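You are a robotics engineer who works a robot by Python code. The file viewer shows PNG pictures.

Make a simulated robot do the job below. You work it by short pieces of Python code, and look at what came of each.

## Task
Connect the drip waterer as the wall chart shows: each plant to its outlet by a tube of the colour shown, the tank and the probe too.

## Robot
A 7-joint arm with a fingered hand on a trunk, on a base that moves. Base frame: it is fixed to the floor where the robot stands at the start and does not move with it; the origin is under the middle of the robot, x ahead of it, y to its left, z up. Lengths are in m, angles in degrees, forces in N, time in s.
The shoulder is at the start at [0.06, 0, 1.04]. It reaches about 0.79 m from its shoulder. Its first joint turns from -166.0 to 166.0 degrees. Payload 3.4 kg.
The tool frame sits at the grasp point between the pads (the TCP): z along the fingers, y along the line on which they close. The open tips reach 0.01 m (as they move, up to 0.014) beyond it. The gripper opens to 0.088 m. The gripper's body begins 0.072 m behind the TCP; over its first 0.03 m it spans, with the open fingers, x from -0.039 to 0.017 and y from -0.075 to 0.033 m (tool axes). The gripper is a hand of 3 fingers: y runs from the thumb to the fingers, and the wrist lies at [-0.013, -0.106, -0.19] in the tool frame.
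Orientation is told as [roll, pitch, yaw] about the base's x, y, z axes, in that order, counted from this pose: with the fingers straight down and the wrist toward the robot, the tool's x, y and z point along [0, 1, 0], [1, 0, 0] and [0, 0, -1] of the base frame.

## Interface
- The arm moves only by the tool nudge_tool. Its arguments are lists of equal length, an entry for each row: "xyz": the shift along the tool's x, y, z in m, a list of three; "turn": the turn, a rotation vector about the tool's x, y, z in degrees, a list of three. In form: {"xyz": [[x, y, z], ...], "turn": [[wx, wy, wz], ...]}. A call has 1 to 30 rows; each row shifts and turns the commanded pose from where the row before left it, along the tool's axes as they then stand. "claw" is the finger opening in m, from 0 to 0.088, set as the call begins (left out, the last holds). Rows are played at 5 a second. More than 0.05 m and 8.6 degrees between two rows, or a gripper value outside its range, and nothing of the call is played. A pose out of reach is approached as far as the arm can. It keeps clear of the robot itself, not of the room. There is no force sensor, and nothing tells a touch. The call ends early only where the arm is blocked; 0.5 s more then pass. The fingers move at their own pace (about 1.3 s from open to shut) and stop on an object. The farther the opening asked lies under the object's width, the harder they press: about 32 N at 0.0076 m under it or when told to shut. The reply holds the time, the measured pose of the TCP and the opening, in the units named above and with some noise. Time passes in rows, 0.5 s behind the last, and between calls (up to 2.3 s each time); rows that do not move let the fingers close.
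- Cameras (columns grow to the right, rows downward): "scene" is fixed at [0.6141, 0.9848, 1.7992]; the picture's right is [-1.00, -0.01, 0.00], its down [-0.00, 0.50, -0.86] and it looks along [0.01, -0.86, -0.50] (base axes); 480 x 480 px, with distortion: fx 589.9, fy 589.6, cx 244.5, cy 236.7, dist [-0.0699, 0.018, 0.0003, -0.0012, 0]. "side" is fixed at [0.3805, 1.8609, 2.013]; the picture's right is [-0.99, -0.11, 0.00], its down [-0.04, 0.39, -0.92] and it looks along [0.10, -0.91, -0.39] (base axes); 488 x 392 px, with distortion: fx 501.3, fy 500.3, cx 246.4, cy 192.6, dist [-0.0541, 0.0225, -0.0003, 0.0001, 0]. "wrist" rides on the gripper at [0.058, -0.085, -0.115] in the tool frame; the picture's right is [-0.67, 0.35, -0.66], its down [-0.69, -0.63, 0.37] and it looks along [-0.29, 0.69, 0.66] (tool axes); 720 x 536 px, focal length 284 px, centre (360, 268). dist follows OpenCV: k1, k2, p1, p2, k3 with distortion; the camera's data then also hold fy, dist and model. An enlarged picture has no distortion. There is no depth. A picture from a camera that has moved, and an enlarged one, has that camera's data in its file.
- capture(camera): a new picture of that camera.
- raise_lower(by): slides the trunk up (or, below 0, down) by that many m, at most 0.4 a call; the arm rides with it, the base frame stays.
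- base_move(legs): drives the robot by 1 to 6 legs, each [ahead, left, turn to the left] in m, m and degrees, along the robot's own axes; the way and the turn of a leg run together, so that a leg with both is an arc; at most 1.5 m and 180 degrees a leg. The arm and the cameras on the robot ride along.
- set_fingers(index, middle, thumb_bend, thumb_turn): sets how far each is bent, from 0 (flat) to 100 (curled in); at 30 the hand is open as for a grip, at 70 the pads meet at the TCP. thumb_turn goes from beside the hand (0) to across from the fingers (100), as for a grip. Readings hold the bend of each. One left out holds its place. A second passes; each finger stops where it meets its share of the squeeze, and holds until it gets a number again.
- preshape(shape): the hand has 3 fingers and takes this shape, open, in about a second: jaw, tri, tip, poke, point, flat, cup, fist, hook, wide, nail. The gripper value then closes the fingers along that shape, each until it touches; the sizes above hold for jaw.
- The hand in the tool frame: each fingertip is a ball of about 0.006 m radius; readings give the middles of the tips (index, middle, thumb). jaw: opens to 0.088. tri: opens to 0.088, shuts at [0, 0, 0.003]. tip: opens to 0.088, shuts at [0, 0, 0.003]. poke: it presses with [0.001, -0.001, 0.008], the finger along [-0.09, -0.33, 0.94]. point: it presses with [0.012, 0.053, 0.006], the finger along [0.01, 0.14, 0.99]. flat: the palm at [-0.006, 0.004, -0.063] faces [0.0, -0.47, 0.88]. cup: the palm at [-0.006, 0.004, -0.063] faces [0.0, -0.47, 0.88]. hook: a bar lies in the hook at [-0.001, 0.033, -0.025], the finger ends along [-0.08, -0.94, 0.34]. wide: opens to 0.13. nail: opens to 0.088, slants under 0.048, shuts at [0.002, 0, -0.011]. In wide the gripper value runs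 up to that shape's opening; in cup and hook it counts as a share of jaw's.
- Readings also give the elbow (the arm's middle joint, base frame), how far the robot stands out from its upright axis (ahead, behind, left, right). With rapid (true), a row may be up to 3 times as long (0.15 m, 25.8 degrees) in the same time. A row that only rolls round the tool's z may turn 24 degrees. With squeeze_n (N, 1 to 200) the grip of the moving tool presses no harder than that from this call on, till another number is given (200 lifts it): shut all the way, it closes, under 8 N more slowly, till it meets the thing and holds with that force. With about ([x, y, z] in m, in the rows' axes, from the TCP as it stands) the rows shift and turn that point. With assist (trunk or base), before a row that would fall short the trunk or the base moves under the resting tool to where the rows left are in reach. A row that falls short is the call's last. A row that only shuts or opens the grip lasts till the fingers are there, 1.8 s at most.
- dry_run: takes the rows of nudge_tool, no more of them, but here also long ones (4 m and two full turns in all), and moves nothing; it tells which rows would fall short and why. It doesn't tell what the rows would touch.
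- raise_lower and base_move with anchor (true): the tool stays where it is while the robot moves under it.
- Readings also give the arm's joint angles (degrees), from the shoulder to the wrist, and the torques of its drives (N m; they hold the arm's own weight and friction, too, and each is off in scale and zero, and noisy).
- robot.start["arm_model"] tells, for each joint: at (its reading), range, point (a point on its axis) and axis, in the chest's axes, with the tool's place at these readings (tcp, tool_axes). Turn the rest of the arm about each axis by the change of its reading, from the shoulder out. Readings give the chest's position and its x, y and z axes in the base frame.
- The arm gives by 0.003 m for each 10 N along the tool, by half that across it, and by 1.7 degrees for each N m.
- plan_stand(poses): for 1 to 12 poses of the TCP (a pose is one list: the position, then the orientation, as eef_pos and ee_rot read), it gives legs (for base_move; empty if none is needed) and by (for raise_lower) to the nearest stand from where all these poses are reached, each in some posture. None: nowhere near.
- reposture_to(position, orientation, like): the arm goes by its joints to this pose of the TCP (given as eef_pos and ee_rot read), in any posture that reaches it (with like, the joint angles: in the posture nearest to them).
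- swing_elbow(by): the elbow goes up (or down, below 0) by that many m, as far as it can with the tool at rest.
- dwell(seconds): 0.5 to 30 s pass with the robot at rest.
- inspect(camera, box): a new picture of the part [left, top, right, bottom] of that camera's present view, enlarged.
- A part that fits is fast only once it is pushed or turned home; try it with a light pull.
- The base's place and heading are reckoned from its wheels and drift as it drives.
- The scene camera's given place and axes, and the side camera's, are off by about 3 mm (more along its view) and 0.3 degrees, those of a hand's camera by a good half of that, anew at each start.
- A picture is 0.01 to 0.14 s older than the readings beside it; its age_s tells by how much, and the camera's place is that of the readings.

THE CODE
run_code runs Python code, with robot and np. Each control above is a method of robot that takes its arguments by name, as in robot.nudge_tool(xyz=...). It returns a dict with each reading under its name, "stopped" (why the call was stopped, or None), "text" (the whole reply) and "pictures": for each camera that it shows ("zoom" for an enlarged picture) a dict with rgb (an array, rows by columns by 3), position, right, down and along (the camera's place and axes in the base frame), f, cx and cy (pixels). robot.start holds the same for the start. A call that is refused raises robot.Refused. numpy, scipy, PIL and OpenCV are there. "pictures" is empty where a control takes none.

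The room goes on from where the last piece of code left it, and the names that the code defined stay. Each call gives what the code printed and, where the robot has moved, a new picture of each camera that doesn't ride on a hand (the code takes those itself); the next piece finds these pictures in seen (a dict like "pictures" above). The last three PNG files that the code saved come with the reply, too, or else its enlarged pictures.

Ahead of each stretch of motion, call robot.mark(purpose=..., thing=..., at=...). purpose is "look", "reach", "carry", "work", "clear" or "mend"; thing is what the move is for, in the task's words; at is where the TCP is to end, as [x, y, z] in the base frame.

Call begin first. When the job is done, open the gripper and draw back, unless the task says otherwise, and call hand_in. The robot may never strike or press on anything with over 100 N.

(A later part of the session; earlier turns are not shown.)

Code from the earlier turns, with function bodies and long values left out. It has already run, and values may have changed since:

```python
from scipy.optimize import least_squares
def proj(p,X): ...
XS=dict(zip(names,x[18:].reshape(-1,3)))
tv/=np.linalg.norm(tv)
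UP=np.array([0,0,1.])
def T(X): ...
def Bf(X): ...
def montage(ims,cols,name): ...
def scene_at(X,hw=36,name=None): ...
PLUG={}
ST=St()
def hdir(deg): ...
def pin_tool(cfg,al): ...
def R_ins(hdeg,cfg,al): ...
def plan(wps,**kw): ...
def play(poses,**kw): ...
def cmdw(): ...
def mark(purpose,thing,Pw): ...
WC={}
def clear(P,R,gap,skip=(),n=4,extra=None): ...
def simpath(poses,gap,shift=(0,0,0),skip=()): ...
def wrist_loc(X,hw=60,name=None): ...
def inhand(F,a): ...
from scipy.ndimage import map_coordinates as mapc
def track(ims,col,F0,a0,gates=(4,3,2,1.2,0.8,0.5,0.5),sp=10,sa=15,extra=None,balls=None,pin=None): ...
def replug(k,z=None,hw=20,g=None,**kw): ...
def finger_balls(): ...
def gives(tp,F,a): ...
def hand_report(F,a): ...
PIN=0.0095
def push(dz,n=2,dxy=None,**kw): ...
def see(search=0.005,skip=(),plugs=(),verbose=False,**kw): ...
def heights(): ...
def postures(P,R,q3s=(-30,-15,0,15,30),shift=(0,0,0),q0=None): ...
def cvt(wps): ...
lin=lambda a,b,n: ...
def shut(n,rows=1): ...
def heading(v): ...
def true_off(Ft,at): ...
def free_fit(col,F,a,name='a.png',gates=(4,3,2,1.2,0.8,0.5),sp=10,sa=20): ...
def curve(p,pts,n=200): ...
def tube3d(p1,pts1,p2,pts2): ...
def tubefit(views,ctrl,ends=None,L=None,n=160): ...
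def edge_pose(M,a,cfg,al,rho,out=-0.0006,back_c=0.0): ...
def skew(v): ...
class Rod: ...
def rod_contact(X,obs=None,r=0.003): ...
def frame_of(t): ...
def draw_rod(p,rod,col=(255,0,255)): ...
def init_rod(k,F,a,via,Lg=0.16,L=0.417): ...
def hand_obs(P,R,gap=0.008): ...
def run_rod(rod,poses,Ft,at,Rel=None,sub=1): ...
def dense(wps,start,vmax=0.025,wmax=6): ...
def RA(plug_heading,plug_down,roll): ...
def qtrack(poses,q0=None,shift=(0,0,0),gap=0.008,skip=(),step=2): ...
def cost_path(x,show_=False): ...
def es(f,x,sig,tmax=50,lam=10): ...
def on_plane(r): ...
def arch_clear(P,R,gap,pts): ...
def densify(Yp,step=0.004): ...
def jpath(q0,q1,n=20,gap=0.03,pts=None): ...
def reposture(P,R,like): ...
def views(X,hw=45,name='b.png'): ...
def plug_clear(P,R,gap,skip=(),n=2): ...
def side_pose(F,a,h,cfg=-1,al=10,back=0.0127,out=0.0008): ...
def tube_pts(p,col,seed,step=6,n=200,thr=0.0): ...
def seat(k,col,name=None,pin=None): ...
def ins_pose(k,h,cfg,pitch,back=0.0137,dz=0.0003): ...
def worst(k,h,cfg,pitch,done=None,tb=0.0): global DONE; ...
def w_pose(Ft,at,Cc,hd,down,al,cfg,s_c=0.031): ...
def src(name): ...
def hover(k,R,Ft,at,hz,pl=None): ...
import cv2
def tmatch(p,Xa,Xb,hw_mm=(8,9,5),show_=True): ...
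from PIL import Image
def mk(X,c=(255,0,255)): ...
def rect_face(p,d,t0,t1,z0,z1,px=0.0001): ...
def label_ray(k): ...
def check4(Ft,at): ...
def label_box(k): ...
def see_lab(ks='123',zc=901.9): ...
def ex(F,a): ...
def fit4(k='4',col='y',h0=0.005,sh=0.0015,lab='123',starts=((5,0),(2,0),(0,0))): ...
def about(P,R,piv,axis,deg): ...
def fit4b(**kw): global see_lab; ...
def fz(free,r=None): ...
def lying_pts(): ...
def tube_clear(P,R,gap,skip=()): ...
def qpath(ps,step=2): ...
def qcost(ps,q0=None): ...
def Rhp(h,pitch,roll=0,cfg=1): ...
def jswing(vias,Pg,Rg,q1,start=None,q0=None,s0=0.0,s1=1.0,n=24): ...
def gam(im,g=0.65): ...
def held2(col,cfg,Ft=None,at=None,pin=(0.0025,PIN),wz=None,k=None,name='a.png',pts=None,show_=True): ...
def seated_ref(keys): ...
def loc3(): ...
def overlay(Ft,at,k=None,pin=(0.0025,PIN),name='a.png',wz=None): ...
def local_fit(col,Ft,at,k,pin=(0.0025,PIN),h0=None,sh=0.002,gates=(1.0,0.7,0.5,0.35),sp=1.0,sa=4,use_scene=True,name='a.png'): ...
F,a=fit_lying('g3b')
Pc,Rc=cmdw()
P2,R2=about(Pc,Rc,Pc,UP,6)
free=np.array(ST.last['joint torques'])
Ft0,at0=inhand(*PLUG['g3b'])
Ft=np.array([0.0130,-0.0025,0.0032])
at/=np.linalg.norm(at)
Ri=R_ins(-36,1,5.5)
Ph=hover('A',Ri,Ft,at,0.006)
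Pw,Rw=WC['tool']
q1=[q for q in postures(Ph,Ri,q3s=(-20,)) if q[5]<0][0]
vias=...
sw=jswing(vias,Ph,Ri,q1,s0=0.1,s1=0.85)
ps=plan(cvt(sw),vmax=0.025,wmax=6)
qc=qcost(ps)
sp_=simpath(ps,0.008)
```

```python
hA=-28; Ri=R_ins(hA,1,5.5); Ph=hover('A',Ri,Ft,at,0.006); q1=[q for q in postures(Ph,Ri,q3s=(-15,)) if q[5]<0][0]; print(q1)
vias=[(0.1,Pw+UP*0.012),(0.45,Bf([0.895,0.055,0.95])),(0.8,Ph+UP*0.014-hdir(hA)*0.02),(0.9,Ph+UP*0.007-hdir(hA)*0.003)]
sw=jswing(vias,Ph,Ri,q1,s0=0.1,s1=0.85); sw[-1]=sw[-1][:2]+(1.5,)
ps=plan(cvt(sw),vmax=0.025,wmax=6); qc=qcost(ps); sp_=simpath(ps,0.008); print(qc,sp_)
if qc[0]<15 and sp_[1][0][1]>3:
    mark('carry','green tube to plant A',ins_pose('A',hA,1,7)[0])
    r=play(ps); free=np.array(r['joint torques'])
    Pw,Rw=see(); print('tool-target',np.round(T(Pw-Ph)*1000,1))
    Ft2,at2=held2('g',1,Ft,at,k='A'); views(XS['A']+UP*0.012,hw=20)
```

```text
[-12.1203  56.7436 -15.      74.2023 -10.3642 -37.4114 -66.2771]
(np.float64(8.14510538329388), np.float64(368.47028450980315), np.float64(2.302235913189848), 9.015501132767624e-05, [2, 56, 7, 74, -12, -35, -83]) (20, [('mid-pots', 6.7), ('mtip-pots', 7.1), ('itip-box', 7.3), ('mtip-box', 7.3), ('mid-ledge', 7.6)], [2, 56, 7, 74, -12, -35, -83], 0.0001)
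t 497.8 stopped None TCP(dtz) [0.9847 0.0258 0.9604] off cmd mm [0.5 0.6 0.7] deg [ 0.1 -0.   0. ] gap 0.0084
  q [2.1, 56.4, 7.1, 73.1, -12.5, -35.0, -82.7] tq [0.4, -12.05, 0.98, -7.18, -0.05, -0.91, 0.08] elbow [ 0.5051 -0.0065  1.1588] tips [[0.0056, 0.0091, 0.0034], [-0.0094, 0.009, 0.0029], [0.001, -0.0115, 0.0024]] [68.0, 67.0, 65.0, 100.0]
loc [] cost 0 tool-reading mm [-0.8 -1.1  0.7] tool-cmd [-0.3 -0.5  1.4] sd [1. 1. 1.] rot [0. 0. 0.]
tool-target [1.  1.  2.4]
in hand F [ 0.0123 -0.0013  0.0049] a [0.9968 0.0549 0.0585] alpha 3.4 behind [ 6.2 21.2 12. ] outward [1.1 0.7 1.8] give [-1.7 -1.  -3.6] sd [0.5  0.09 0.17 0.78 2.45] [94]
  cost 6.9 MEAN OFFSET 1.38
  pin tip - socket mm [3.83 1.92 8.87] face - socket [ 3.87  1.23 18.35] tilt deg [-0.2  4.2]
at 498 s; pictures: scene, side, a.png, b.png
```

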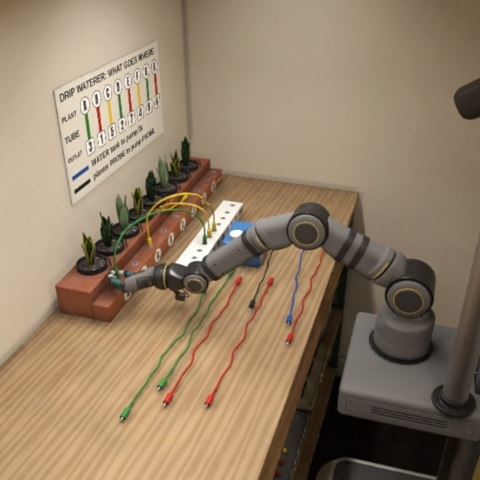

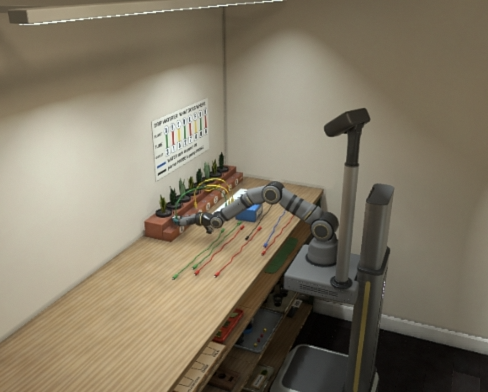

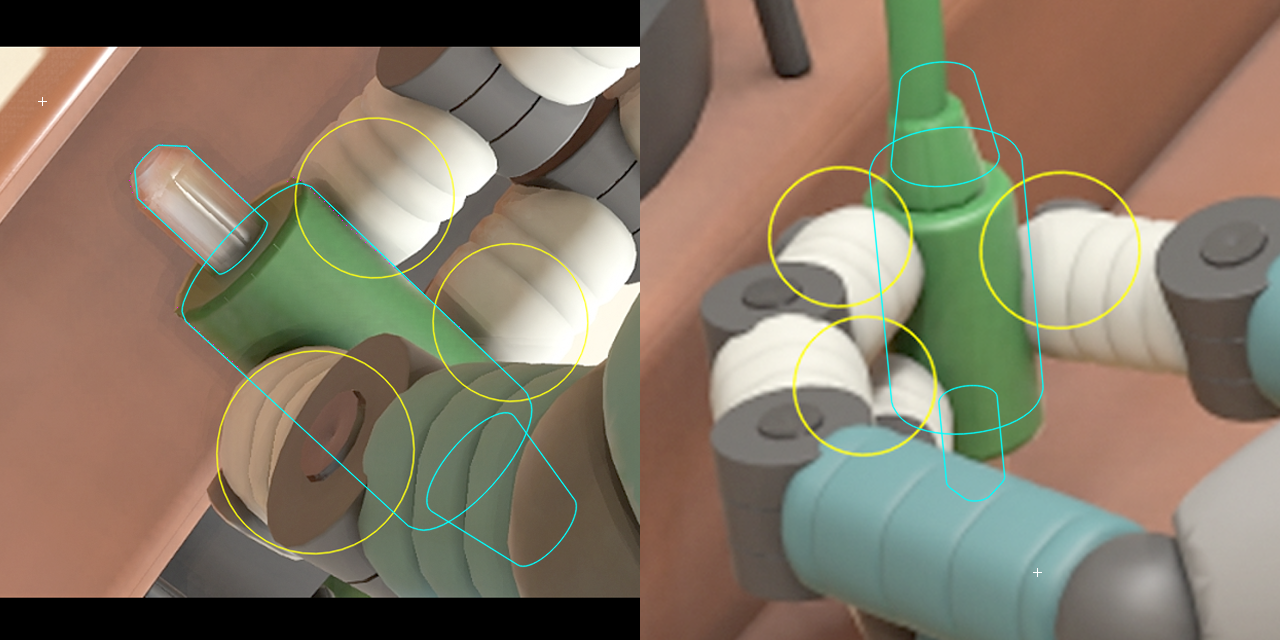

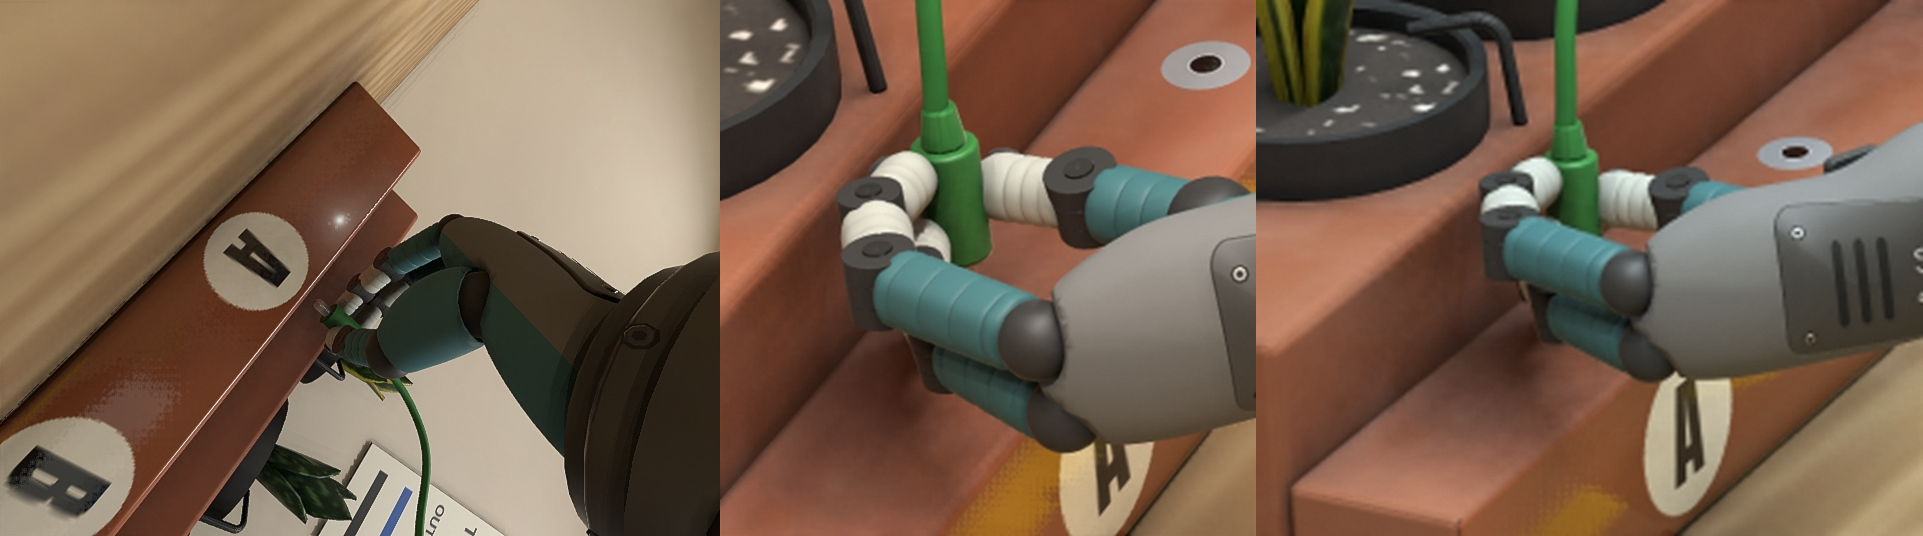

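```python
print([np.round(T(XS[k]),4) for k in ['A','B','C','D','E','F','G','H','PP']])
pl_dir=(XS['A']-XS['H']); pl_dir/=np.linalg.norm(pl_dir); pl_n=np.cross(pl_dir,UP); print(T(pl_dir),T(pl_n))
def circle_label(p,k,off,zc=0.9045,px=0.0002,hw=0.032,show_=False):
    c=XS[k]-pl_n*off; c[2]=zc; g=np.arange(-hw,hw,px); U_,V_=np.meshgrid(g,g); X=c-U_[...,None]*pl_dir-V_[...,None]*UP
    U=proj(p,X.reshape(-1,3)).reshape(len(g),len(g),2).astype(np.float32); im=cv2.remap(np.asarray(p['rgb']),U[...,0],U[...,1],cv2.INTER_CUBIC).astype(float)
    s=cv2.GaussianBlur((im[...,2]+4)/(im[...,0]+8),(0,0),1.0); n=len(g); pts=[]; cc=np.array([n/2,n/2]); R0=0.0215/px
    for it,w in enumerate((0.008,0.002)):
        pts=[]
        for th in np.radians(np.arange(0,360,4)):
            rr=np.arange(R0-w/px,R0+w/px,0.5); xs,ys=cc[0]+rr*np.cos(th),cc[1]+rr*np.sin(th)
            v=mapc(s,[ys,xs],order=1,mode='nearest'); val=mapc(im.sum(2),[ys,xs],order=1,mode='constant')
            if val.min()<5: continue
            gr=-np.gradient(v); j=gr.argmax()
            if gr[j]>0.012: pts.append((xs[j],ys[j]))
        pts=np.array(pts); so=least_squares(lambda x:np.linalg.norm(pts-x[:2],axis=1)-x[2],[cc[0],cc[1],R0],loss='cauchy',f_scale=1.0); cc,R0=so.x[:2],so.x[2]
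    res=np.abs(np.linalg.norm(pts-cc,axis=1)-R0); im=im.astype(np.uint8).copy(); cv2.circle(im,(int(cc[0]*16),int(cc[1]*16)),int(R0*16),(0,255,255),1,cv2.LINE_AA,4)
    return np.round([-(cc[0]*px-hw)*1000,(zc-(cc[1]*px-hw))*1000,R0*px*1000,(res<1.5).sum()],2),im
OFF=0.0215; ims=[]
for k in 'AB':
    X=XS[k]-pl_n*OFF; X[2]=0.9045; p=wrist_loc(X,130); o,im=circle_label(p,k,OFF); print('wrist',k,o); ims.append(im)
for k in 'CDFG':
    X=XS[k]-pl_n*OFF; X[2]=0.9045; p=scene_at(X,18)
    try: o,im=circle_label(p,k,OFF); print('scene',k,o); ims.append(im)
    except Exception as e: print(k,e)
Image.fromarray(np.hstack(ims)).save('a.png'); print(T(WC['pose'][0]))
```

```text
[array([0.9827, 0.0206, 0.93  ]), array([ 0.9825, -0.0734,  0.93  ]), array([ 0.9824, -0.1676,  0.93  ]), array([ 0.9822, -0.2618,  0.93  ]), array([ 0.982 , -0.3558,  0.93  ]), array([ 0.982 , -0.4503,  0.93  ]), array([ 0.9818, -0.5444,  0.93  ]), array([ 0.9818, -0.6386,  0.93  ]), array([ 0.9815, -0.7076,  0.93  ])]
[ 0.0014  1.     -0.    ] [ 1.     -0.0014  0.    ]
wrist A [ -2.73 905.26  20.33  88.  ]
wrist B [ -2.28 905.27  20.32  46.  ]
scene C [ -2.23 902.91  20.54  88.  ]
scene D [ -1.95 903.32  20.52  89.  ]
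scene F [ -2.58 903.23  20.6   64.  ]
scene G [ -2.76 903.23  20.53  72.  ]
[0.8379 0.0049 0.9111]
at 498 s; pictures: a.png
```

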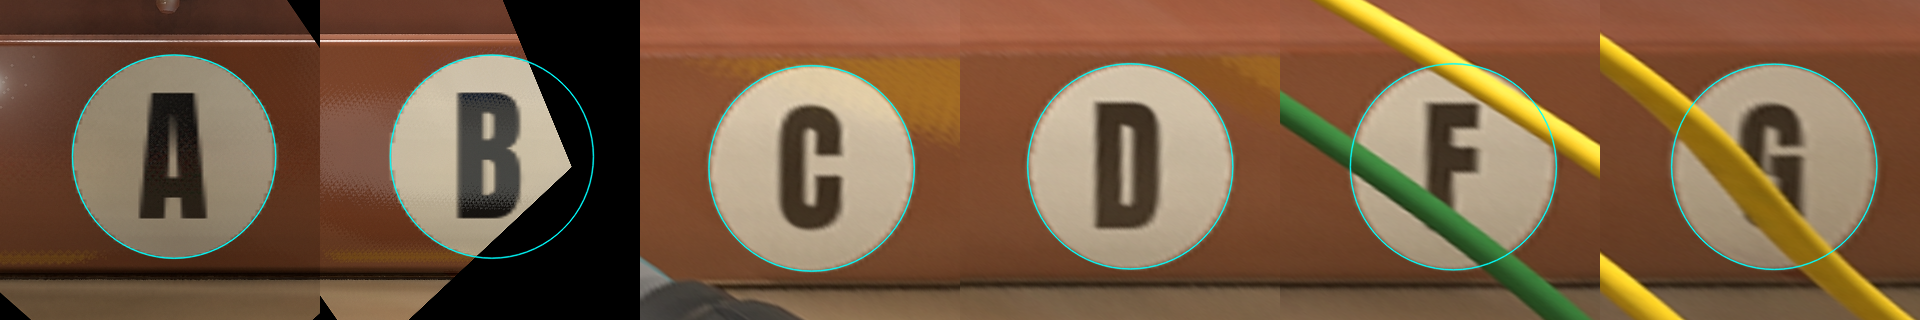

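```python
OFF=0.0224
def loc_lab(keys,see_=True):
    """hand pose from the planter's round labels"""
    Pw,Rw=see() if see_ else WC['tool']; cam=WC['pose'][0]; A_=[];b_=[]
    for k in keys:
        X=XS[k]-pl_n*OFF; X[2]=0.90445; p=wrist_loc(X,int(np.clip(17/np.linalg.norm(X-cam),70,170))); o,im=circle_label(p,k,OFF); D=(X-cam)@pl_n; sg=0.25 if o[3]>70 else 0.5; print(' label',k,o)
        # seen offset = -e_t + e_n*(lateral/D)
        A_+=[np.array([(X-cam)@pl_dir/D,-1,0])/sg,np.array([(X-cam)[2]/D,0,-1])/sg,np.array([20.45/D/1000,0,0])/(0.12 if o[3]>70 else 0.3)]; b_+=[o[0]/sg,(o[1]-904.45)/sg,(o[2]-20.45)/(0.12 if o[3]>70 else 0.3)]
    A_+=list(np.eye(3)/2.0); b_+=[0,0,0]; x=np.linalg.lstsq(np.array(A_),np.array(b_),rcond=None)[0]/1000; e=x[0]*pl_n+x[1]*pl_dir+x[2]*UP
    WC['tool']=(Pw+e,Rw); WC['pose']=(WC['pose'][0]+e,WC['pose'][1]); print(' shift',np.round(T(e)*1000,2),'tool-cmd',np.round(T(Pw+e-cmdw()[0])*1000,1),clear(Pw+e,Rw,0.008,n=2)); return WC['tool']
def both_fit(col,Ft,at,k=None,pin=(0.0025,PIN),gates=(1.5,1.0,0.7,0.5,0.35),sp=1.5,sa=5,inhole=False,usepin=True,name='a.png'):
    Pw,Rw=WC['tool']; tips=np.array(ST.last['fingertips']); C,Rr=finger_balls(); bl=(Pw+C@Rw.T,Rr); F,a=Pw+Rw@Ft,Rw@at; wz=wrist_loc(F-0.008*a,50); sz=scene_at(F-0.012*a,10)
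    def ex(F,a):
        g=gives(tips,*inhand(F,a))*1000; o=[(g[0]-g[1])/1.0,((g[0]+g[1])/2-g[2]-2.4)/1.5]
        if inhole: X=XS[k]; o+=list(((F+(X[2]-0.002-F[2])/a[2]*a-X)[:2])/0.0007)
        return np.array(o)
    F,a,u=track([wz,sz],col,F,a,gates=gates,sp=sp,sa=sa,extra=ex,balls=bl); Ft,at=inhand(F,a); hand_report(Ft,at)
    e=np.cross(at,[0,1,0.]); e/=np.linalg.norm(e); e*=np.sign(e[2]); o=(Ft-tips)@e*1000; print('  cost',round(WC['so'].cost,1),'MEAN OFFSET',round((o[0]+o[1])/4+o[2]/2,2))
    overlay(Ft,at,k,pin=pin,wz=wz,name=name); return Ft,at
loc_lab('AB'); Ft3,at3=both_fit('g',Ft2+0.0006*at2,at2,'A')
```

```text
loc [] cost 0 tool-reading mm [-0.8 -1.1  0.7] tool-cmd [-0.3 -0.5  1.4] sd [1. 1. 1.] rot [0. 0. 0.]
 label A [ -2.83 905.3   20.17  88.  ]
 label B [ -1.68 905.3   20.19  45.  ]
 shift [-1.49  2.6  -0.76] tool-cmd [-1.8  2.1  0.7] [('mid-pots', 8.5), ('mtip-pots', 8.9)]
in hand F [ 0.0128 -0.0011  0.0052] a [0.9984 0.0397 0.04  ] alpha 2.3 behind [ 6.9 21.9 12.3] outward [1.5 1.4 2.3] give [-1.9 -1.5 -3.1] sd [0.06 0.06 0.1  0.41 0.45] [35, 63]
  cost 3.8 MEAN OFFSET 1.91
  pin tip - socket mm [2.48 4.59 7.61] face - socket [ 2.74  3.94 17.08] tilt deg [-1.6  3.9]
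at 498 s; pictures: a.png
```

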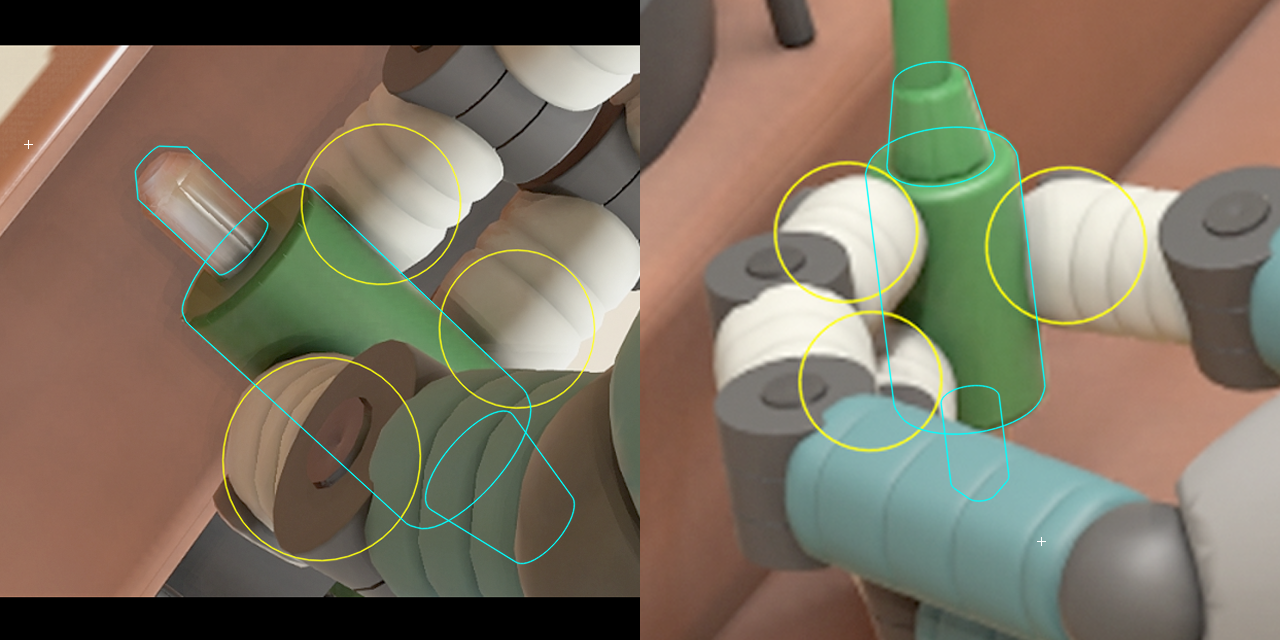

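```python
Ft,at=Ft3,at3
r=push(0.0058,n=3,dxy=Bf([-0.0025,-0.0046,0])); free=np.array(r['joint torques'])
loc_lab('AB'); Ft,at=both_fit('g',Ft,at,'A')
```

```text
t 498.9 stopped None TCP(dtz) [0.9825 0.0212 0.9546] off cmd mm [0.9 0.6 0.7] deg [ 0.1 -0.   0. ] gap 0.0084
  q [2.5, 56.7, 7.0, 73.7, -13.1, -36.0, -82.3] tq [0.49, -12.2, 0.96, -6.42, -0.05, -1.03, 0.07] elbow [ 0.5086 -0.0086  1.1612] tips [[0.0056, 0.0091, 0.0034], [-0.0094, 0.009, 0.0029], [0.001, -0.0115, 0.0024]] [68.0, 67.0, 65.0, 100.0]
loc [] cost 0 tool-reading mm [-1.  -0.4  0.5] tool-cmd [-0.1  0.2  1.2] sd [1. 1. 1.] rot [0. 0. 0.]
 label A [ -3.08 904.35  20.32  87.  ]
 label B [ -2.77 904.4   20.37  55.  ]
 shift [-0.56  2.98  0.09] tool-cmd [-0.7  3.1  1.3] [('mid-box', 9.0), ('mtip-box', 9.3)]
in hand F [ 0.0128 -0.001   0.0053] a [0.9986 0.0383 0.0375] alpha 2.2 behind [ 6.9 21.9 12.3] outward [1.6 1.5 2.4] give [-2.  -1.5 -3. ] sd [0.06 0.06 0.1  0.41 0.44] [35, 63]
  cost 3.4 MEAN OFFSET 2.0
  pin tip - socket mm [1.15 1.04 2.49] face - socket [ 1.43  0.39 11.97] tilt deg [-1.7  3.9]
at 499 s; pictures: scene, side, a.png
```

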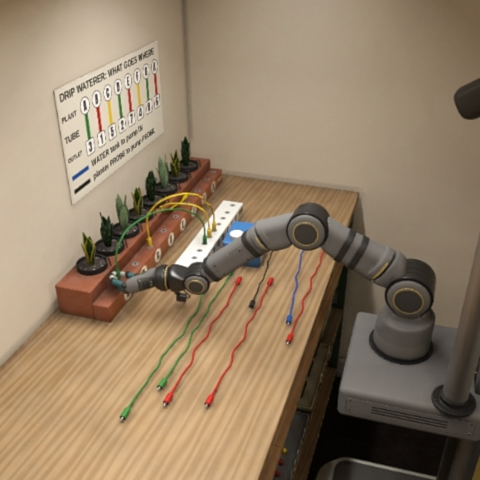

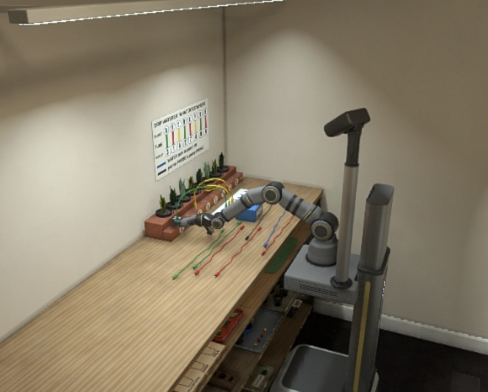

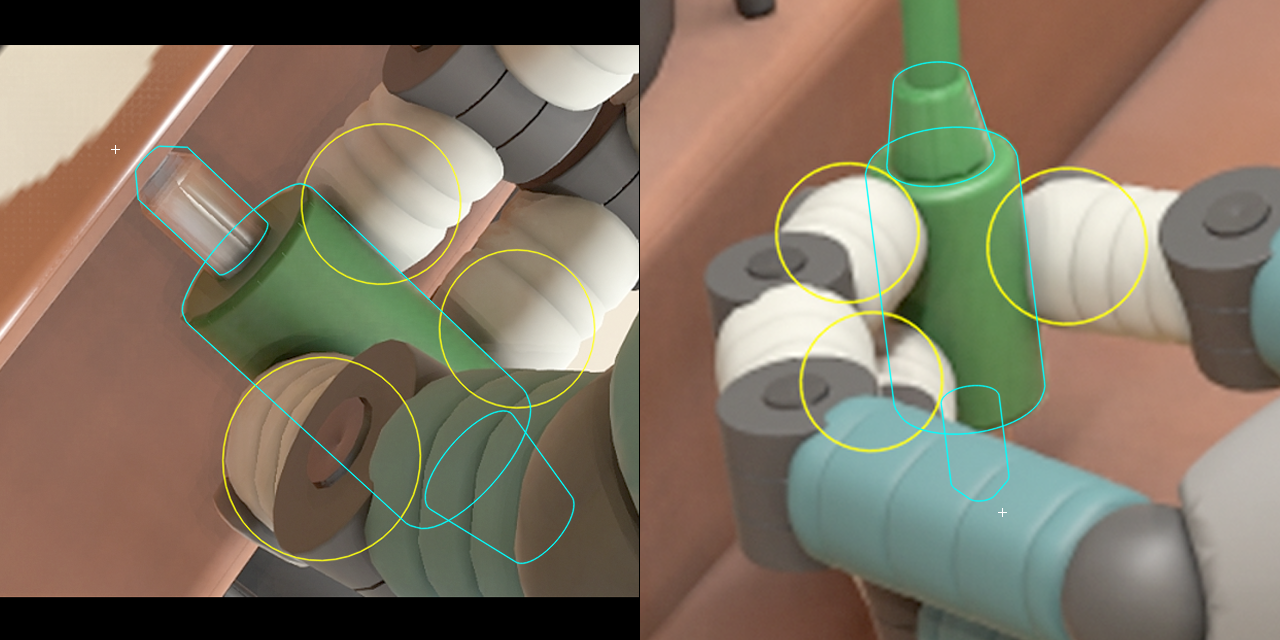

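```python
mark('work','green tube into socket A',ins_pose('A',hA,1,7)[0])
Pc,Rc=cmdw(); P2=Pc+Bf([-0.0012,-0.0009,-0.0015]); free=np.array(ST.last['joint torques'])
r=play(plan([(P2,Rc,1.5),(P2+Bf([0,0,-0.0062]),Rc,3)])); print(fz(free))
loc_lab('AB'); Ft2,at2=both_fit('g',Ft,at,'A')
```

```text
t 500.2 stopped None TCP(dtz) [0.9806 0.0204 0.9494] off cmd mm [0.2 0.7 3.2] deg [ 0.1 -0.2  0. ] gap 0.0083
  q [2.6, 57.5, 6.9, 73.8, -13.2, -36.9, -82.3] tq [0.71, -9.0, 0.08, -3.94, 0.18, 0.48, 0.13] elbow [ 0.5105 -0.0072  1.1549] tips [[0.0056, 0.0091, 0.0034], [-0.0094, 0.009, 0.0029], [0.0009, -0.0107, 0.0026]] [67.0, 68.0, 66.0, 100.0]
[-2.6  0.8  6.6]
loc [] cost 0 tool-reading mm [-0.3 -0.8 -0.1] tool-cmd [-0.1 -0.   3.1] sd [1. 1. 1.] rot [0. 0. 0.]
 label A [ -2.72 904.87  20.25  88.  ]
 label B [ -2.08 904.88  20.31  68.  ]
 shift [-0.97  2.55 -0.46] tool-cmd [-1.   2.5  2.7] [('cam-table', 5.9), ('index-ledge', 7.1)]
in hand F [ 0.0121 -0.0003  0.0055] a [0.9957 0.0798 0.0471] alpha 2.7 behind [ 5.9 20.8 12.2] outward [1.8 1.6 2.4] give [-2.4 -1.4 -3.6] sd [0.06 0.06 0.12 0.44 0.47] [30, 66]
  cost 5.8 MEAN OFFSET 2.01
  pin tip - socket mm [ 0.51  0.35 -3.21] face - socket [ 0.5  -0.61  6.24] tilt deg [0.1 5.8]
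at 500 s; pictures: scene, side, a.png
```

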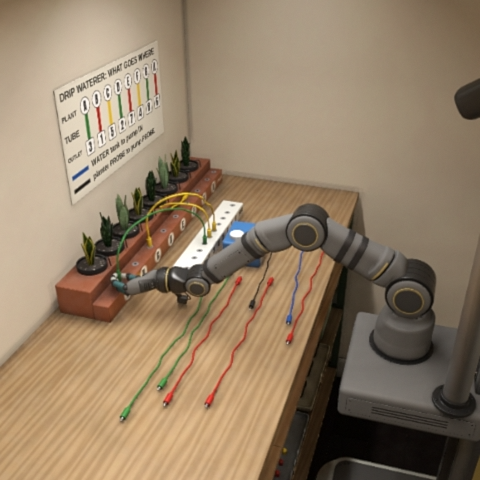

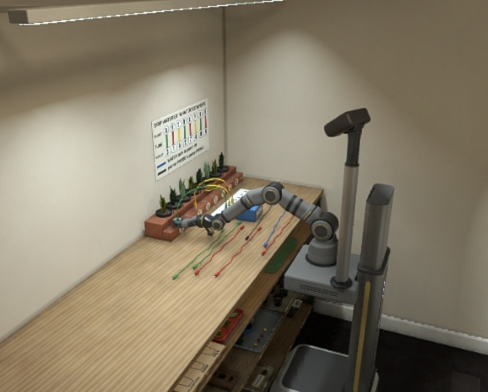

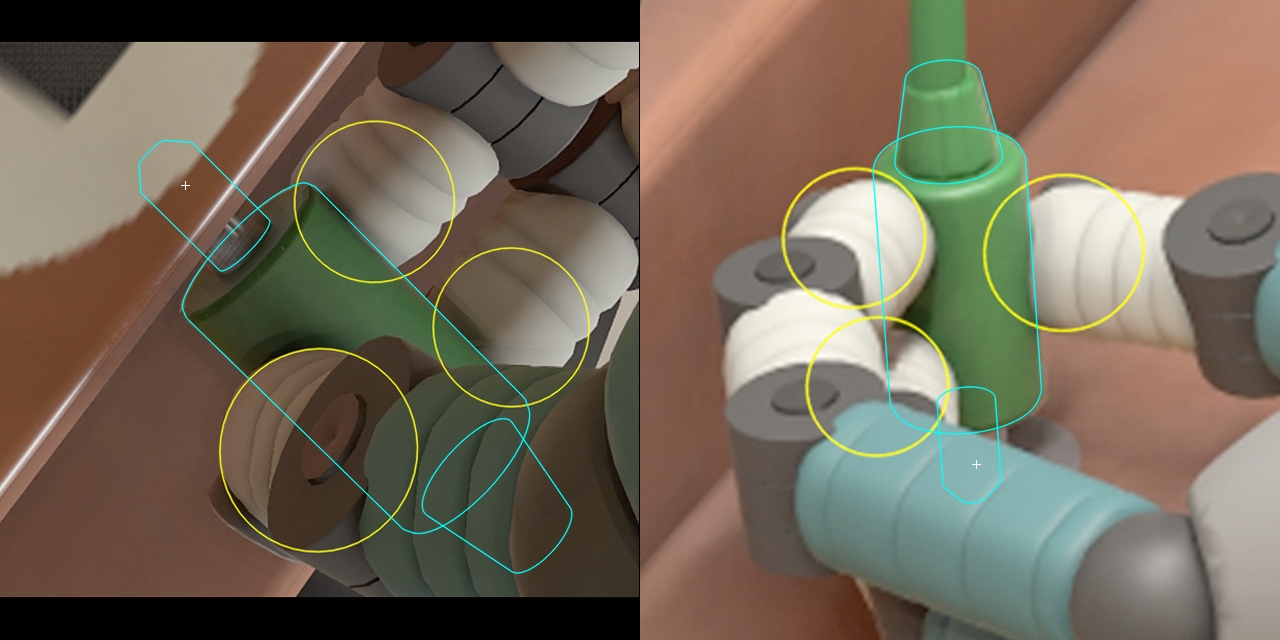

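```python
r=push(0.0005,n=2,dxy=Bf([-0.0003,0.0018,0])); print(fz(free))
loc_lab('AB'); Ft2,at2=both_fit('g',Ft2,at2,'A',inhole=True)
```

```text
t 501.2 stopped None TCP(dtz) [0.98  0.019 0.947] off cmd mm [-0.1 -2.5  1.3] deg [-0.1 -0.   0. ] gap 0.0095
  q [2.4, 57.6, 6.8, 73.8, -12.9, -37.0, -82.5] tq [0.08, -9.47, 0.89, -3.8, 0.07, 0.24, 0.14] elbow [ 0.5105 -0.0104  1.1539] tips [[0.0039, 0.009, 0.003], [-0.0091, 0.0078, 0.0025], [0.0009, -0.0107, 0.0029]] [69.0, 69.0, 65.0, 100.0]
[ 1.  -0.1  5.2]
loc [] cost 0 tool-reading mm [-0.3  0.1  1.2] tool-cmd [-0.4 -2.4  2.5] sd [1. 1. 1.] rot [0. 0. 0.]
 label A [ -3.66 905.08  20.31  86.  ]
 label B [ -3.2  905.22  20.34  67.  ]
 shift [-0.69  3.51 -0.69] tool-cmd [-1.1  1.1  1.8] [('cam-table', 4.8), ('index-ledge', 5.7)]
in hand F [ 0.0114 -0.0006  0.0056] a [0.9925 0.0962 0.0758] alpha 4.4 behind [ 6.7 19.7 11.6] outward [2.  1.5 1.9] give [-2.  -2.1 -4.1] sd [0.06 0.07 0.11 0.46 0.5 ] [30, 68]
  cost 6.1 MEAN OFFSET 1.85
  pin tip - socket mm [ 0.5   0.37 -3.78] face - socket [ 0.19 -0.58  5.66] tilt deg [1.9 5.7]
at 501 s; pictures: scene, side, a.png
```

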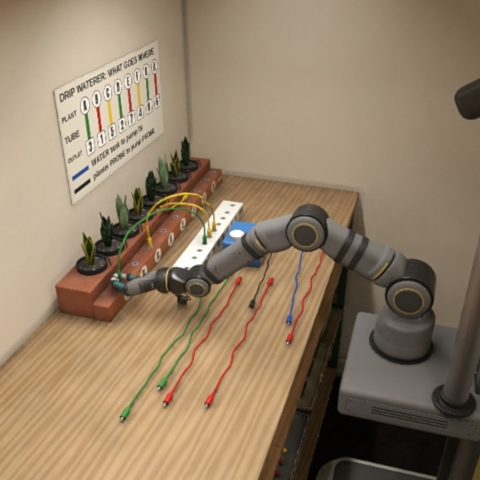

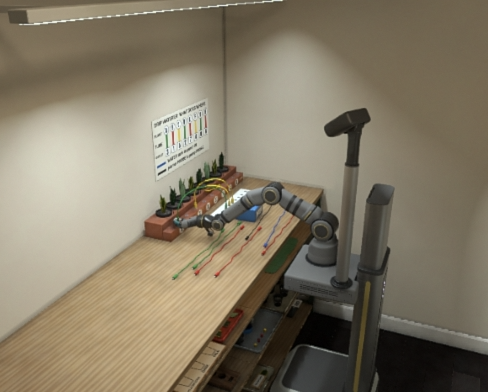

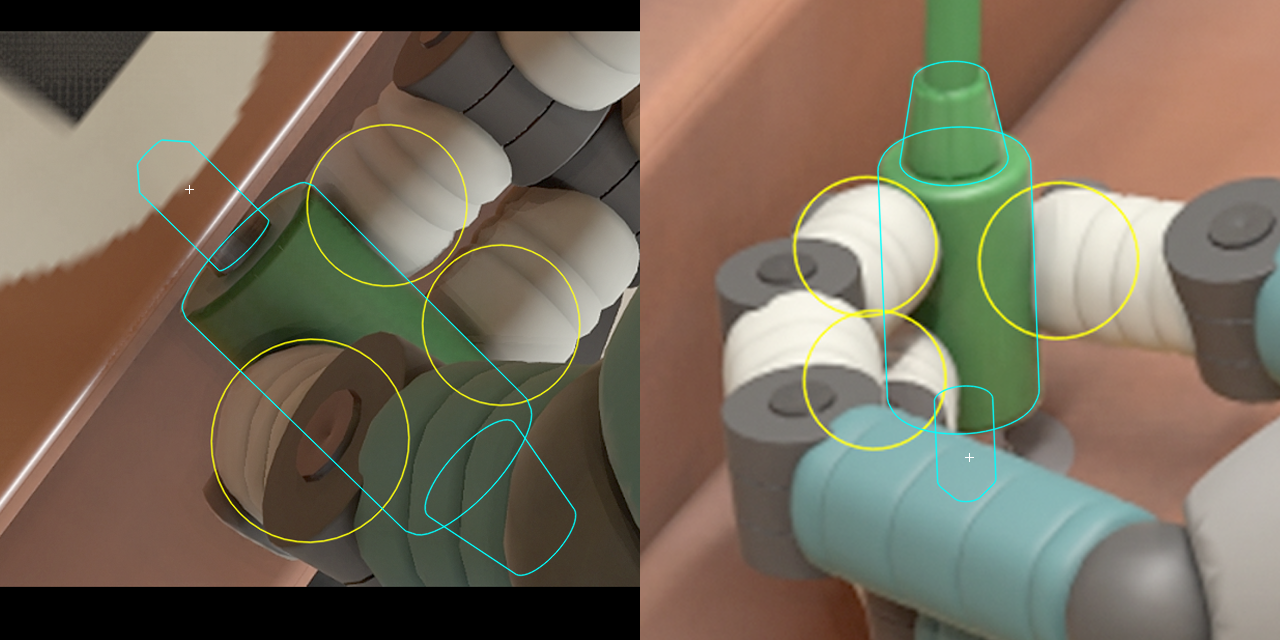

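```python
def regrip_pose(k,h,cfg,pitch,face,zc=0.0033,back=0.0143,yc=-0.001):
    R=R_ins(h,cfg,pitch); a_=pin_tool(cfg,pitch); Mt=np.array([-0.002,yc,zc]); return XS[k]+UP*(face+back)-R@Mt,R
Pt,Rt=regrip_pose('A',hA,1,7.5,0.0055); Pt=Pt-tv*0.0005; Pw,Rw=WC['tool']; Pc,Rc=cmdw(); print(np.round(T(Pt-Pw)*1000,1),clear(Pt,Rt,0.017,n=3))
e=Bf([-0.001,0.0022,0.0004]); mark('work','green tube into socket A',Pt)
r=play(plan([(Pc+UP*0.001,Rc,1.2),(Pt-e,Rt,2)]),claw=0.017,squeeze_n=7); free=np.array(r['joint torques'])
loc_lab('AB')
def stand_fit(col,k,face=0.0055,starts=((0,0),(0,4),(3,0),(-3,0),(0,-4)),pin=(0.0025,PIN),name='a.png',sh=0.002):
    """plug standing in socket k, fingers open or shut"""
    Pw,Rw=WC['tool']; X=XS[k]; C,Rr=finger_balls(); bl=(Pw+C@Rw.T,Rr); wz=wrist_loc(X+UP*(face+0.008),50); sz=scene_at(X+UP*(face+0.012),10); best=None
    ex=lambda F,a:np.r_[((F+(X[2]-0.002-F[2])/a[2]*a-X)[:2])/0.0006,(F[2]-X[2]-face)/sh]
    for td,tt in starts:
        a=Bf([np.tan(np.radians(td)),np.tan(np.radians(tt)),-1]); a/=np.linalg.norm(a); F=X-0.002*UP-(face+0.002)*a
        F,a,u=track([wz,sz],col,F,a,gates=(2,1.2,0.8,0.5,0.35),sp=5,sa=15,extra=ex,balls=bl); s=sum(WC['ne'])-1.5*WC['so'].cost
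        if best is None or s>best[0]: best=(s,F,a,WC['ne'],WC['sd'],WC['so'].cost)
    _,F,a,WC['ne'],WC['sd'],cost=best; Ft,at=inhand(F,a); hand_report(Ft,at); tips=np.array(ST.last['fingertips'])
    e=np.cross(at,[0,1,0.]); e/=np.linalg.norm(e); e*=np.sign(e[2]); o=(Ft-tips)@e*1000; TN=np.array([[0.0055,0.009,0.0031],[-0.009,0.009,0.003],[0.0005,-0.011,0.0023]]); on=(Ft-TN)@e*1000; b=at*[1,0,1]; M=Ft-0.012*at
    print('  cost',round(cost,1),'MEAN OFFSET',round((o[0]+o[1])/4+o[2]/2,2),'when shut',round((on[0]+on[1])/4+on[2]/2,2),'behind',np.round((Ft-TN)@b/np.linalg.norm(b)*1000,1),'y of middle',round(M[1]*1000,1))
    overlay(Ft,at,k,pin=pin,wz=wz,name=name); return Ft,at
Ft2,at2=stand_fit('g','A')
```

```text
[0.9 0.1 0.7] [('index-ledge', 6.9), ('itip-ledge', 7.0), ('mtip-box', 7.9)]
t 503.4 stopped None TCP(dtz) [0.9804 0.0195 0.9477] off cmd mm [-0.6 -1.  -0.2] deg [-0.3 -0.   0.3] gap 0.0153
  q [2.7, 56.7, 7.2, 73.7, -13.5, -34.2, -81.3] tq [0.36, -11.89, 1.13, -7.06, -0.06, -0.83, 0.09] elbow [ 0.5078 -0.0094  1.1577] tips [[0.0038, 0.0113, 0.0031], [-0.0102, 0.0115, 0.0032], [0.0007, -0.0143, 0.0017]] [65.0, 65.0, 63.0, 100.0]
loc [] cost 0 tool-reading mm [-0.3 -0.4  1.1] tool-cmd [-0.9 -1.4  1. ] sd [1. 1. 1.] rot [0. 0. 0.]
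 label A [ -3.92 904.9   20.35  84.  ]
 label B [ -3.71 904.82  20.39  65.  ]
 shift [-0.42  3.82 -0.43] tool-cmd [-1.3  2.4  0.5] [('index-ledge', 7.0), ('itip-ledge', 7.2)]
in hand F [ 0.0123 -0.0015  0.0053] a [0.989  0.0945 0.1141] alpha 6.6 behind [ 7.4 21.3 13.1] outward [ 1.2 -0.5  2.3] give [ 1.1  2.5 -1.4] sd [0.06 0.05 0.08 0.34 0.42] [68, 93]
  cost 13.0 MEAN OFFSET 1.33 when shut 1.16 behind [ 7.  21.4 12.1] y of middle -2.6
  pin tip - socket mm [-0.04  0.13 -3.96] face - socket [-0.36 -0.74  5.5 ] tilt deg [2.  5.2]
at 503 s; pictures: scene, side, a.png
```

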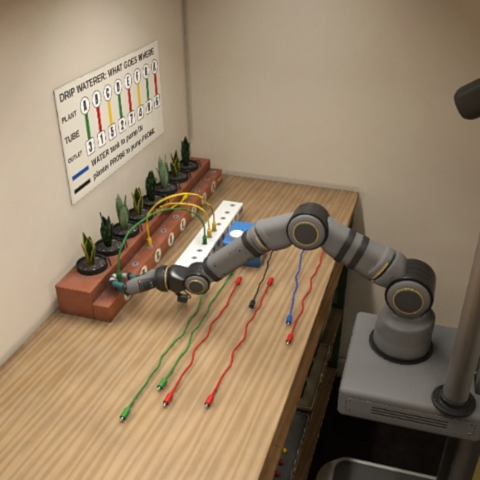

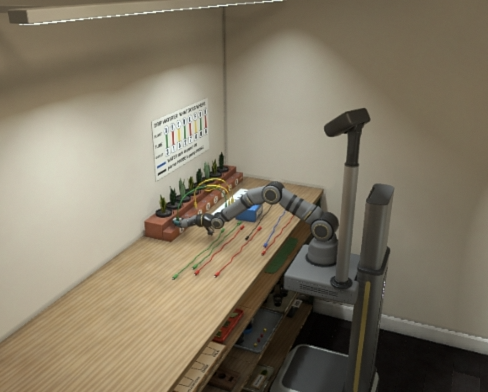

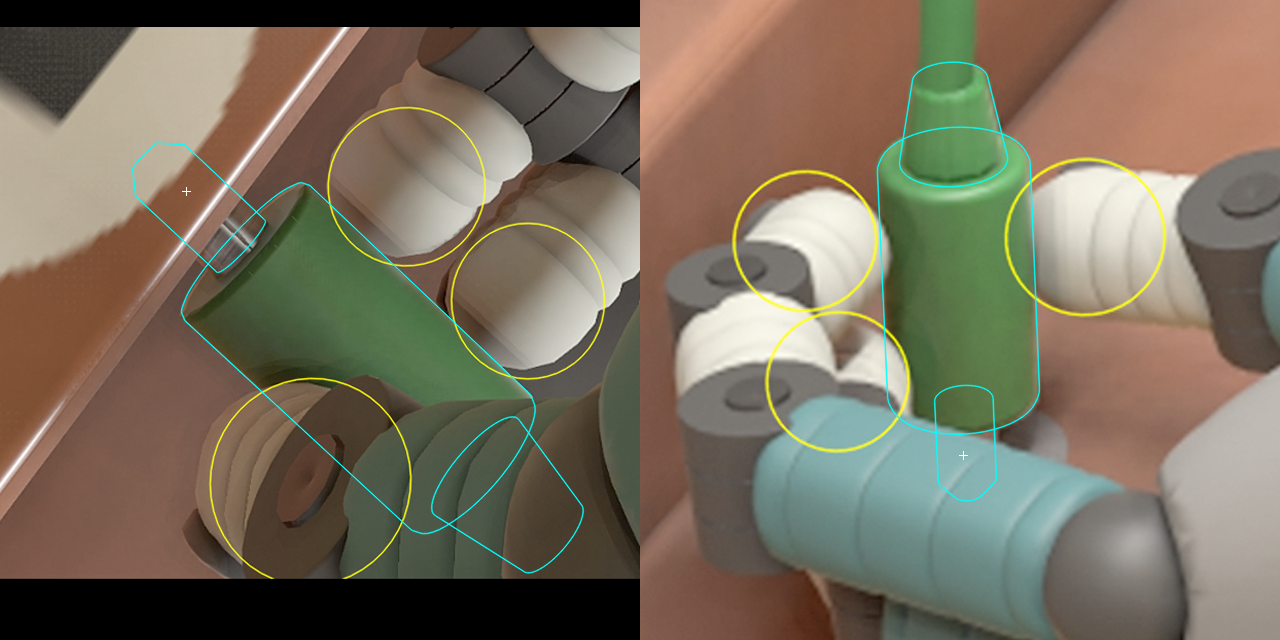

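```python
r=push(0.0,n=1,dxy=hdir(hA)*0.0015); shut(7); shut(15); print(fz(free))
loc_lab('AB'); Ft2,at2=stand_fit('g','A')
```

```text
t 504.2 stopped None TCP(dtz) [0.9808 0.0191 0.9466] off cmd mm [-1.5 -0.7 -1.3] deg [-0.4  0.1  0.3] gap 0.0153
  q [2.7, 57.1, 7.2, 73.0, -13.7, -33.9, -81.1] tq [0.33, -12.57, 1.21, -7.0, -0.07, -0.87, 0.08] elbow [ 0.5069 -0.0122  1.1571] tips [[0.0038, 0.0113, 0.0031], [-0.0102, 0.0115, 0.0032], [0.0007, -0.0143, 0.0017]] [65.0, 65.0, 63.0, 100.0]
t 505.3 stopped None TCP(dtz) [0.9827 0.0195 0.9474] off cmd mm [ 0.4 -0.3 -0.5] deg [-0.3 -0.   0.3] gap 0.0083
  q [2.8, 57.1, 7.2, 73.0, -13.8, -33.9, -81.0] tq [0.0, -12.06, 1.34, -6.34, -0.05, -0.64, 0.08] elbow [ 0.5077 -0.0133  1.158 ] tips [[0.0055, 0.0099, 0.0034], [-0.0092, 0.0085, 0.0025], [0.0015, -0.0125, 0.0024]] [67.0, 67.0, 65.0, 100.0]
t 505.9 stopped None TCP(dtz) [0.9826 0.0199 0.9476] off cmd mm [ 0.2  0.2 -0.3] deg [-0.4 -0.1  0.3] gap 0.0064
  q [2.7, 57.1, 7.2, 73.1, -13.8, -33.9, -81.0] tq [0.36, -11.46, 0.92, -5.84, 0.06, -0.5, 0.06] elbow [ 0.5077 -0.0133  1.158 ] tips [[0.0062, 0.0087, 0.0032], [-0.0089, 0.0081, 0.0046], [0.001, -0.011, 0.0032]] [67.0, 68.0, 66.0, 100.0]
[5.8 0.6 0.2]
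loc [] cost 0 tool-reading mm [-0.4  0.6  1.2] tool-cmd [-0.2  0.8  0.9] sd [1. 1. 1.] rot [0. 0. 0.]
 label A [ -1.65 905.18  20.26  85.  ]
 label B [ -1.09 905.18  20.32  67.  ]
 shift [-0.89  1.52 -0.73] tool-cmd [-1.1  2.3  0.2] [('index-ledge', 6.7), ('itip-ledge', 6.9)]
in hand F [ 0.0119 -0.0008  0.004 ] a [0.9904 0.0722 0.1179] alpha 6.8 behind [ 5.1 19.9 11.6] outward [ 0.1 -3.1 -0.5] give [-2.6 -1.7 -3.9] sd [0.06 0.05 0.1  0.41 0.47] [39, 68]
  cost 5.8 MEAN OFFSET -0.98 when shut -0.17 behind [ 6.5 20.9 11.5] y of middle -1.7
  pin tip - socket mm [ 0.59  0.29 -3.77] face - socket [ 0.35 -0.37  5.7 ] tilt deg [1.4 4. ]
at 506 s; pictures: scene, side, a.png
```

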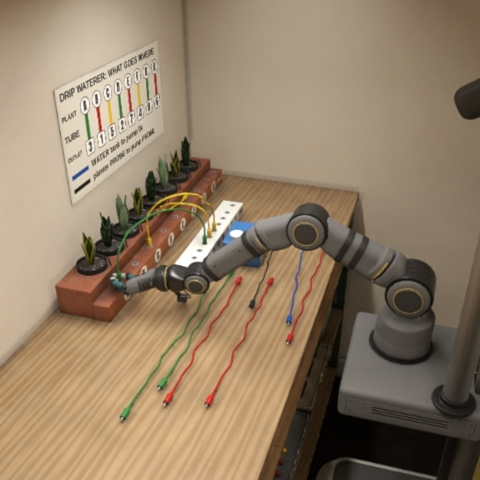

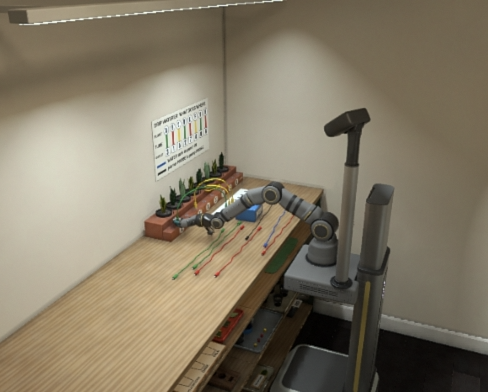

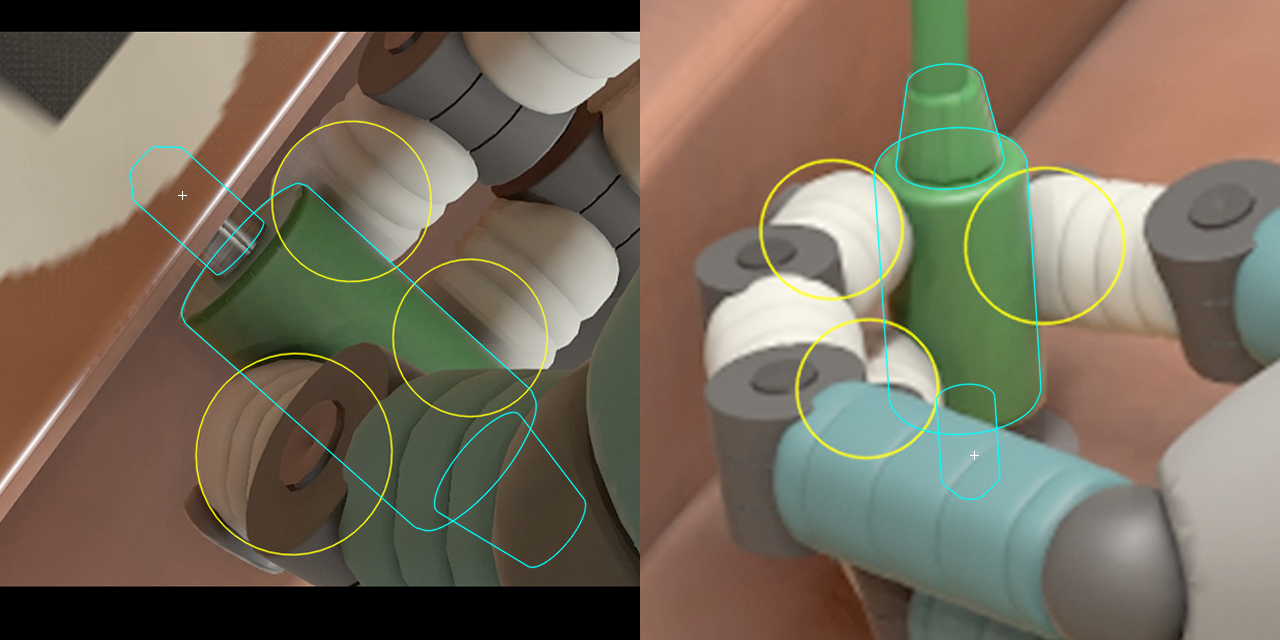

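```python
shut(25); Pc,Rc=cmdw(); P2,R2=about(Pc,Rc,Pc,np.cross(UP,hdir(hA)),0.6)
r=play(plan([(P2+Bf([0.0002,0.0012,-0.004]),R2,1.5),(P2+Bf([0.0004,0.0018,-0.0125]),R2,3.5)])); print(fz(free))
loc_lab('AB'); Ft2,at2=stand_fit('g','A',face=0.001,sh=0.003)
```

```text
t 506.6 stopped None TCP(dtz) [0.9826 0.0198 0.9472] off cmd mm [ 0.3  0.1 -0.7] deg [-0.3 -0.   0.3] gap 0.0049
  q [2.7, 57.1, 7.2, 73.1, -13.8, -33.9, -81.0] tq [0.22, -11.74, 0.99, -6.69, 0.06, -0.7, 0.02] elbow [ 0.5077 -0.0133  1.158 ] tips [[0.0068, 0.0088, 0.0026], [-0.0115, 0.0085, 0.0029], [0.001, -0.011, 0.0032]] [68.0, 68.0, 66.0, 100.0]
t 508.5 stopped None TCP(dtz) [0.9829 0.0221 0.9423] off cmd mm [0.2 0.6 6.9] deg [-0.2 -0.6  0.1] gap 0.0038
  q [2.4, 58.3, 7.1, 72.0, -13.3, -34.1, -81.1] tq [0.34, -6.34, 0.65, 0.37, 0.1, 2.19, 0.43] elbow [ 0.5088 -0.0092  1.1534] tips [[0.0062, 0.0076, 0.0025], [-0.0128, 0.0077, 0.0033], [-0.0015, -0.0109, 0.0023]] [70.0, 67.0, 66.0, 100.0]
[17.5  0.7  9.7]
loc [] cost 0 tool-reading mm [-0.3  0.8  0.7] tool-cmd [-0.1  1.4  7.6] sd [1. 1. 1.] rot [0. 0. 0.]
 label A [ -1.57 905.42  20.29  86.  ]
 label B [ -0.99 905.54  20.31  58.  ]
 shift [-0.82  1.45 -1.03] tool-cmd [-0.9  2.8  6.6] [('index-ledge', 0.8), ('itip-ledge', 0.9)]
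in hand F [ 0.0088 -0.0027  0.0034] a [ 0.99   -0.038   0.1362] alpha 7.8 behind [ 3.1 21.8 10. ] outward [ 0.5 -2.9 -0.3] give [-2.3 -2.5 -4.7] sd [0.07 0.06 0.14 0.57 0.6 ] [27, 67]
  cost 6.0 MEAN OFFSET -0.77 when shut -0.6 behind [ 3.3 17.7  8.4] y of middle -2.3
  pin tip - socket mm [-0.29  0.1  -6.71] face - socket [-0.19  0.38  2.78] tilt deg [-0.6 -1.7]
at 509 s; pictures: scene, side, a.png
```

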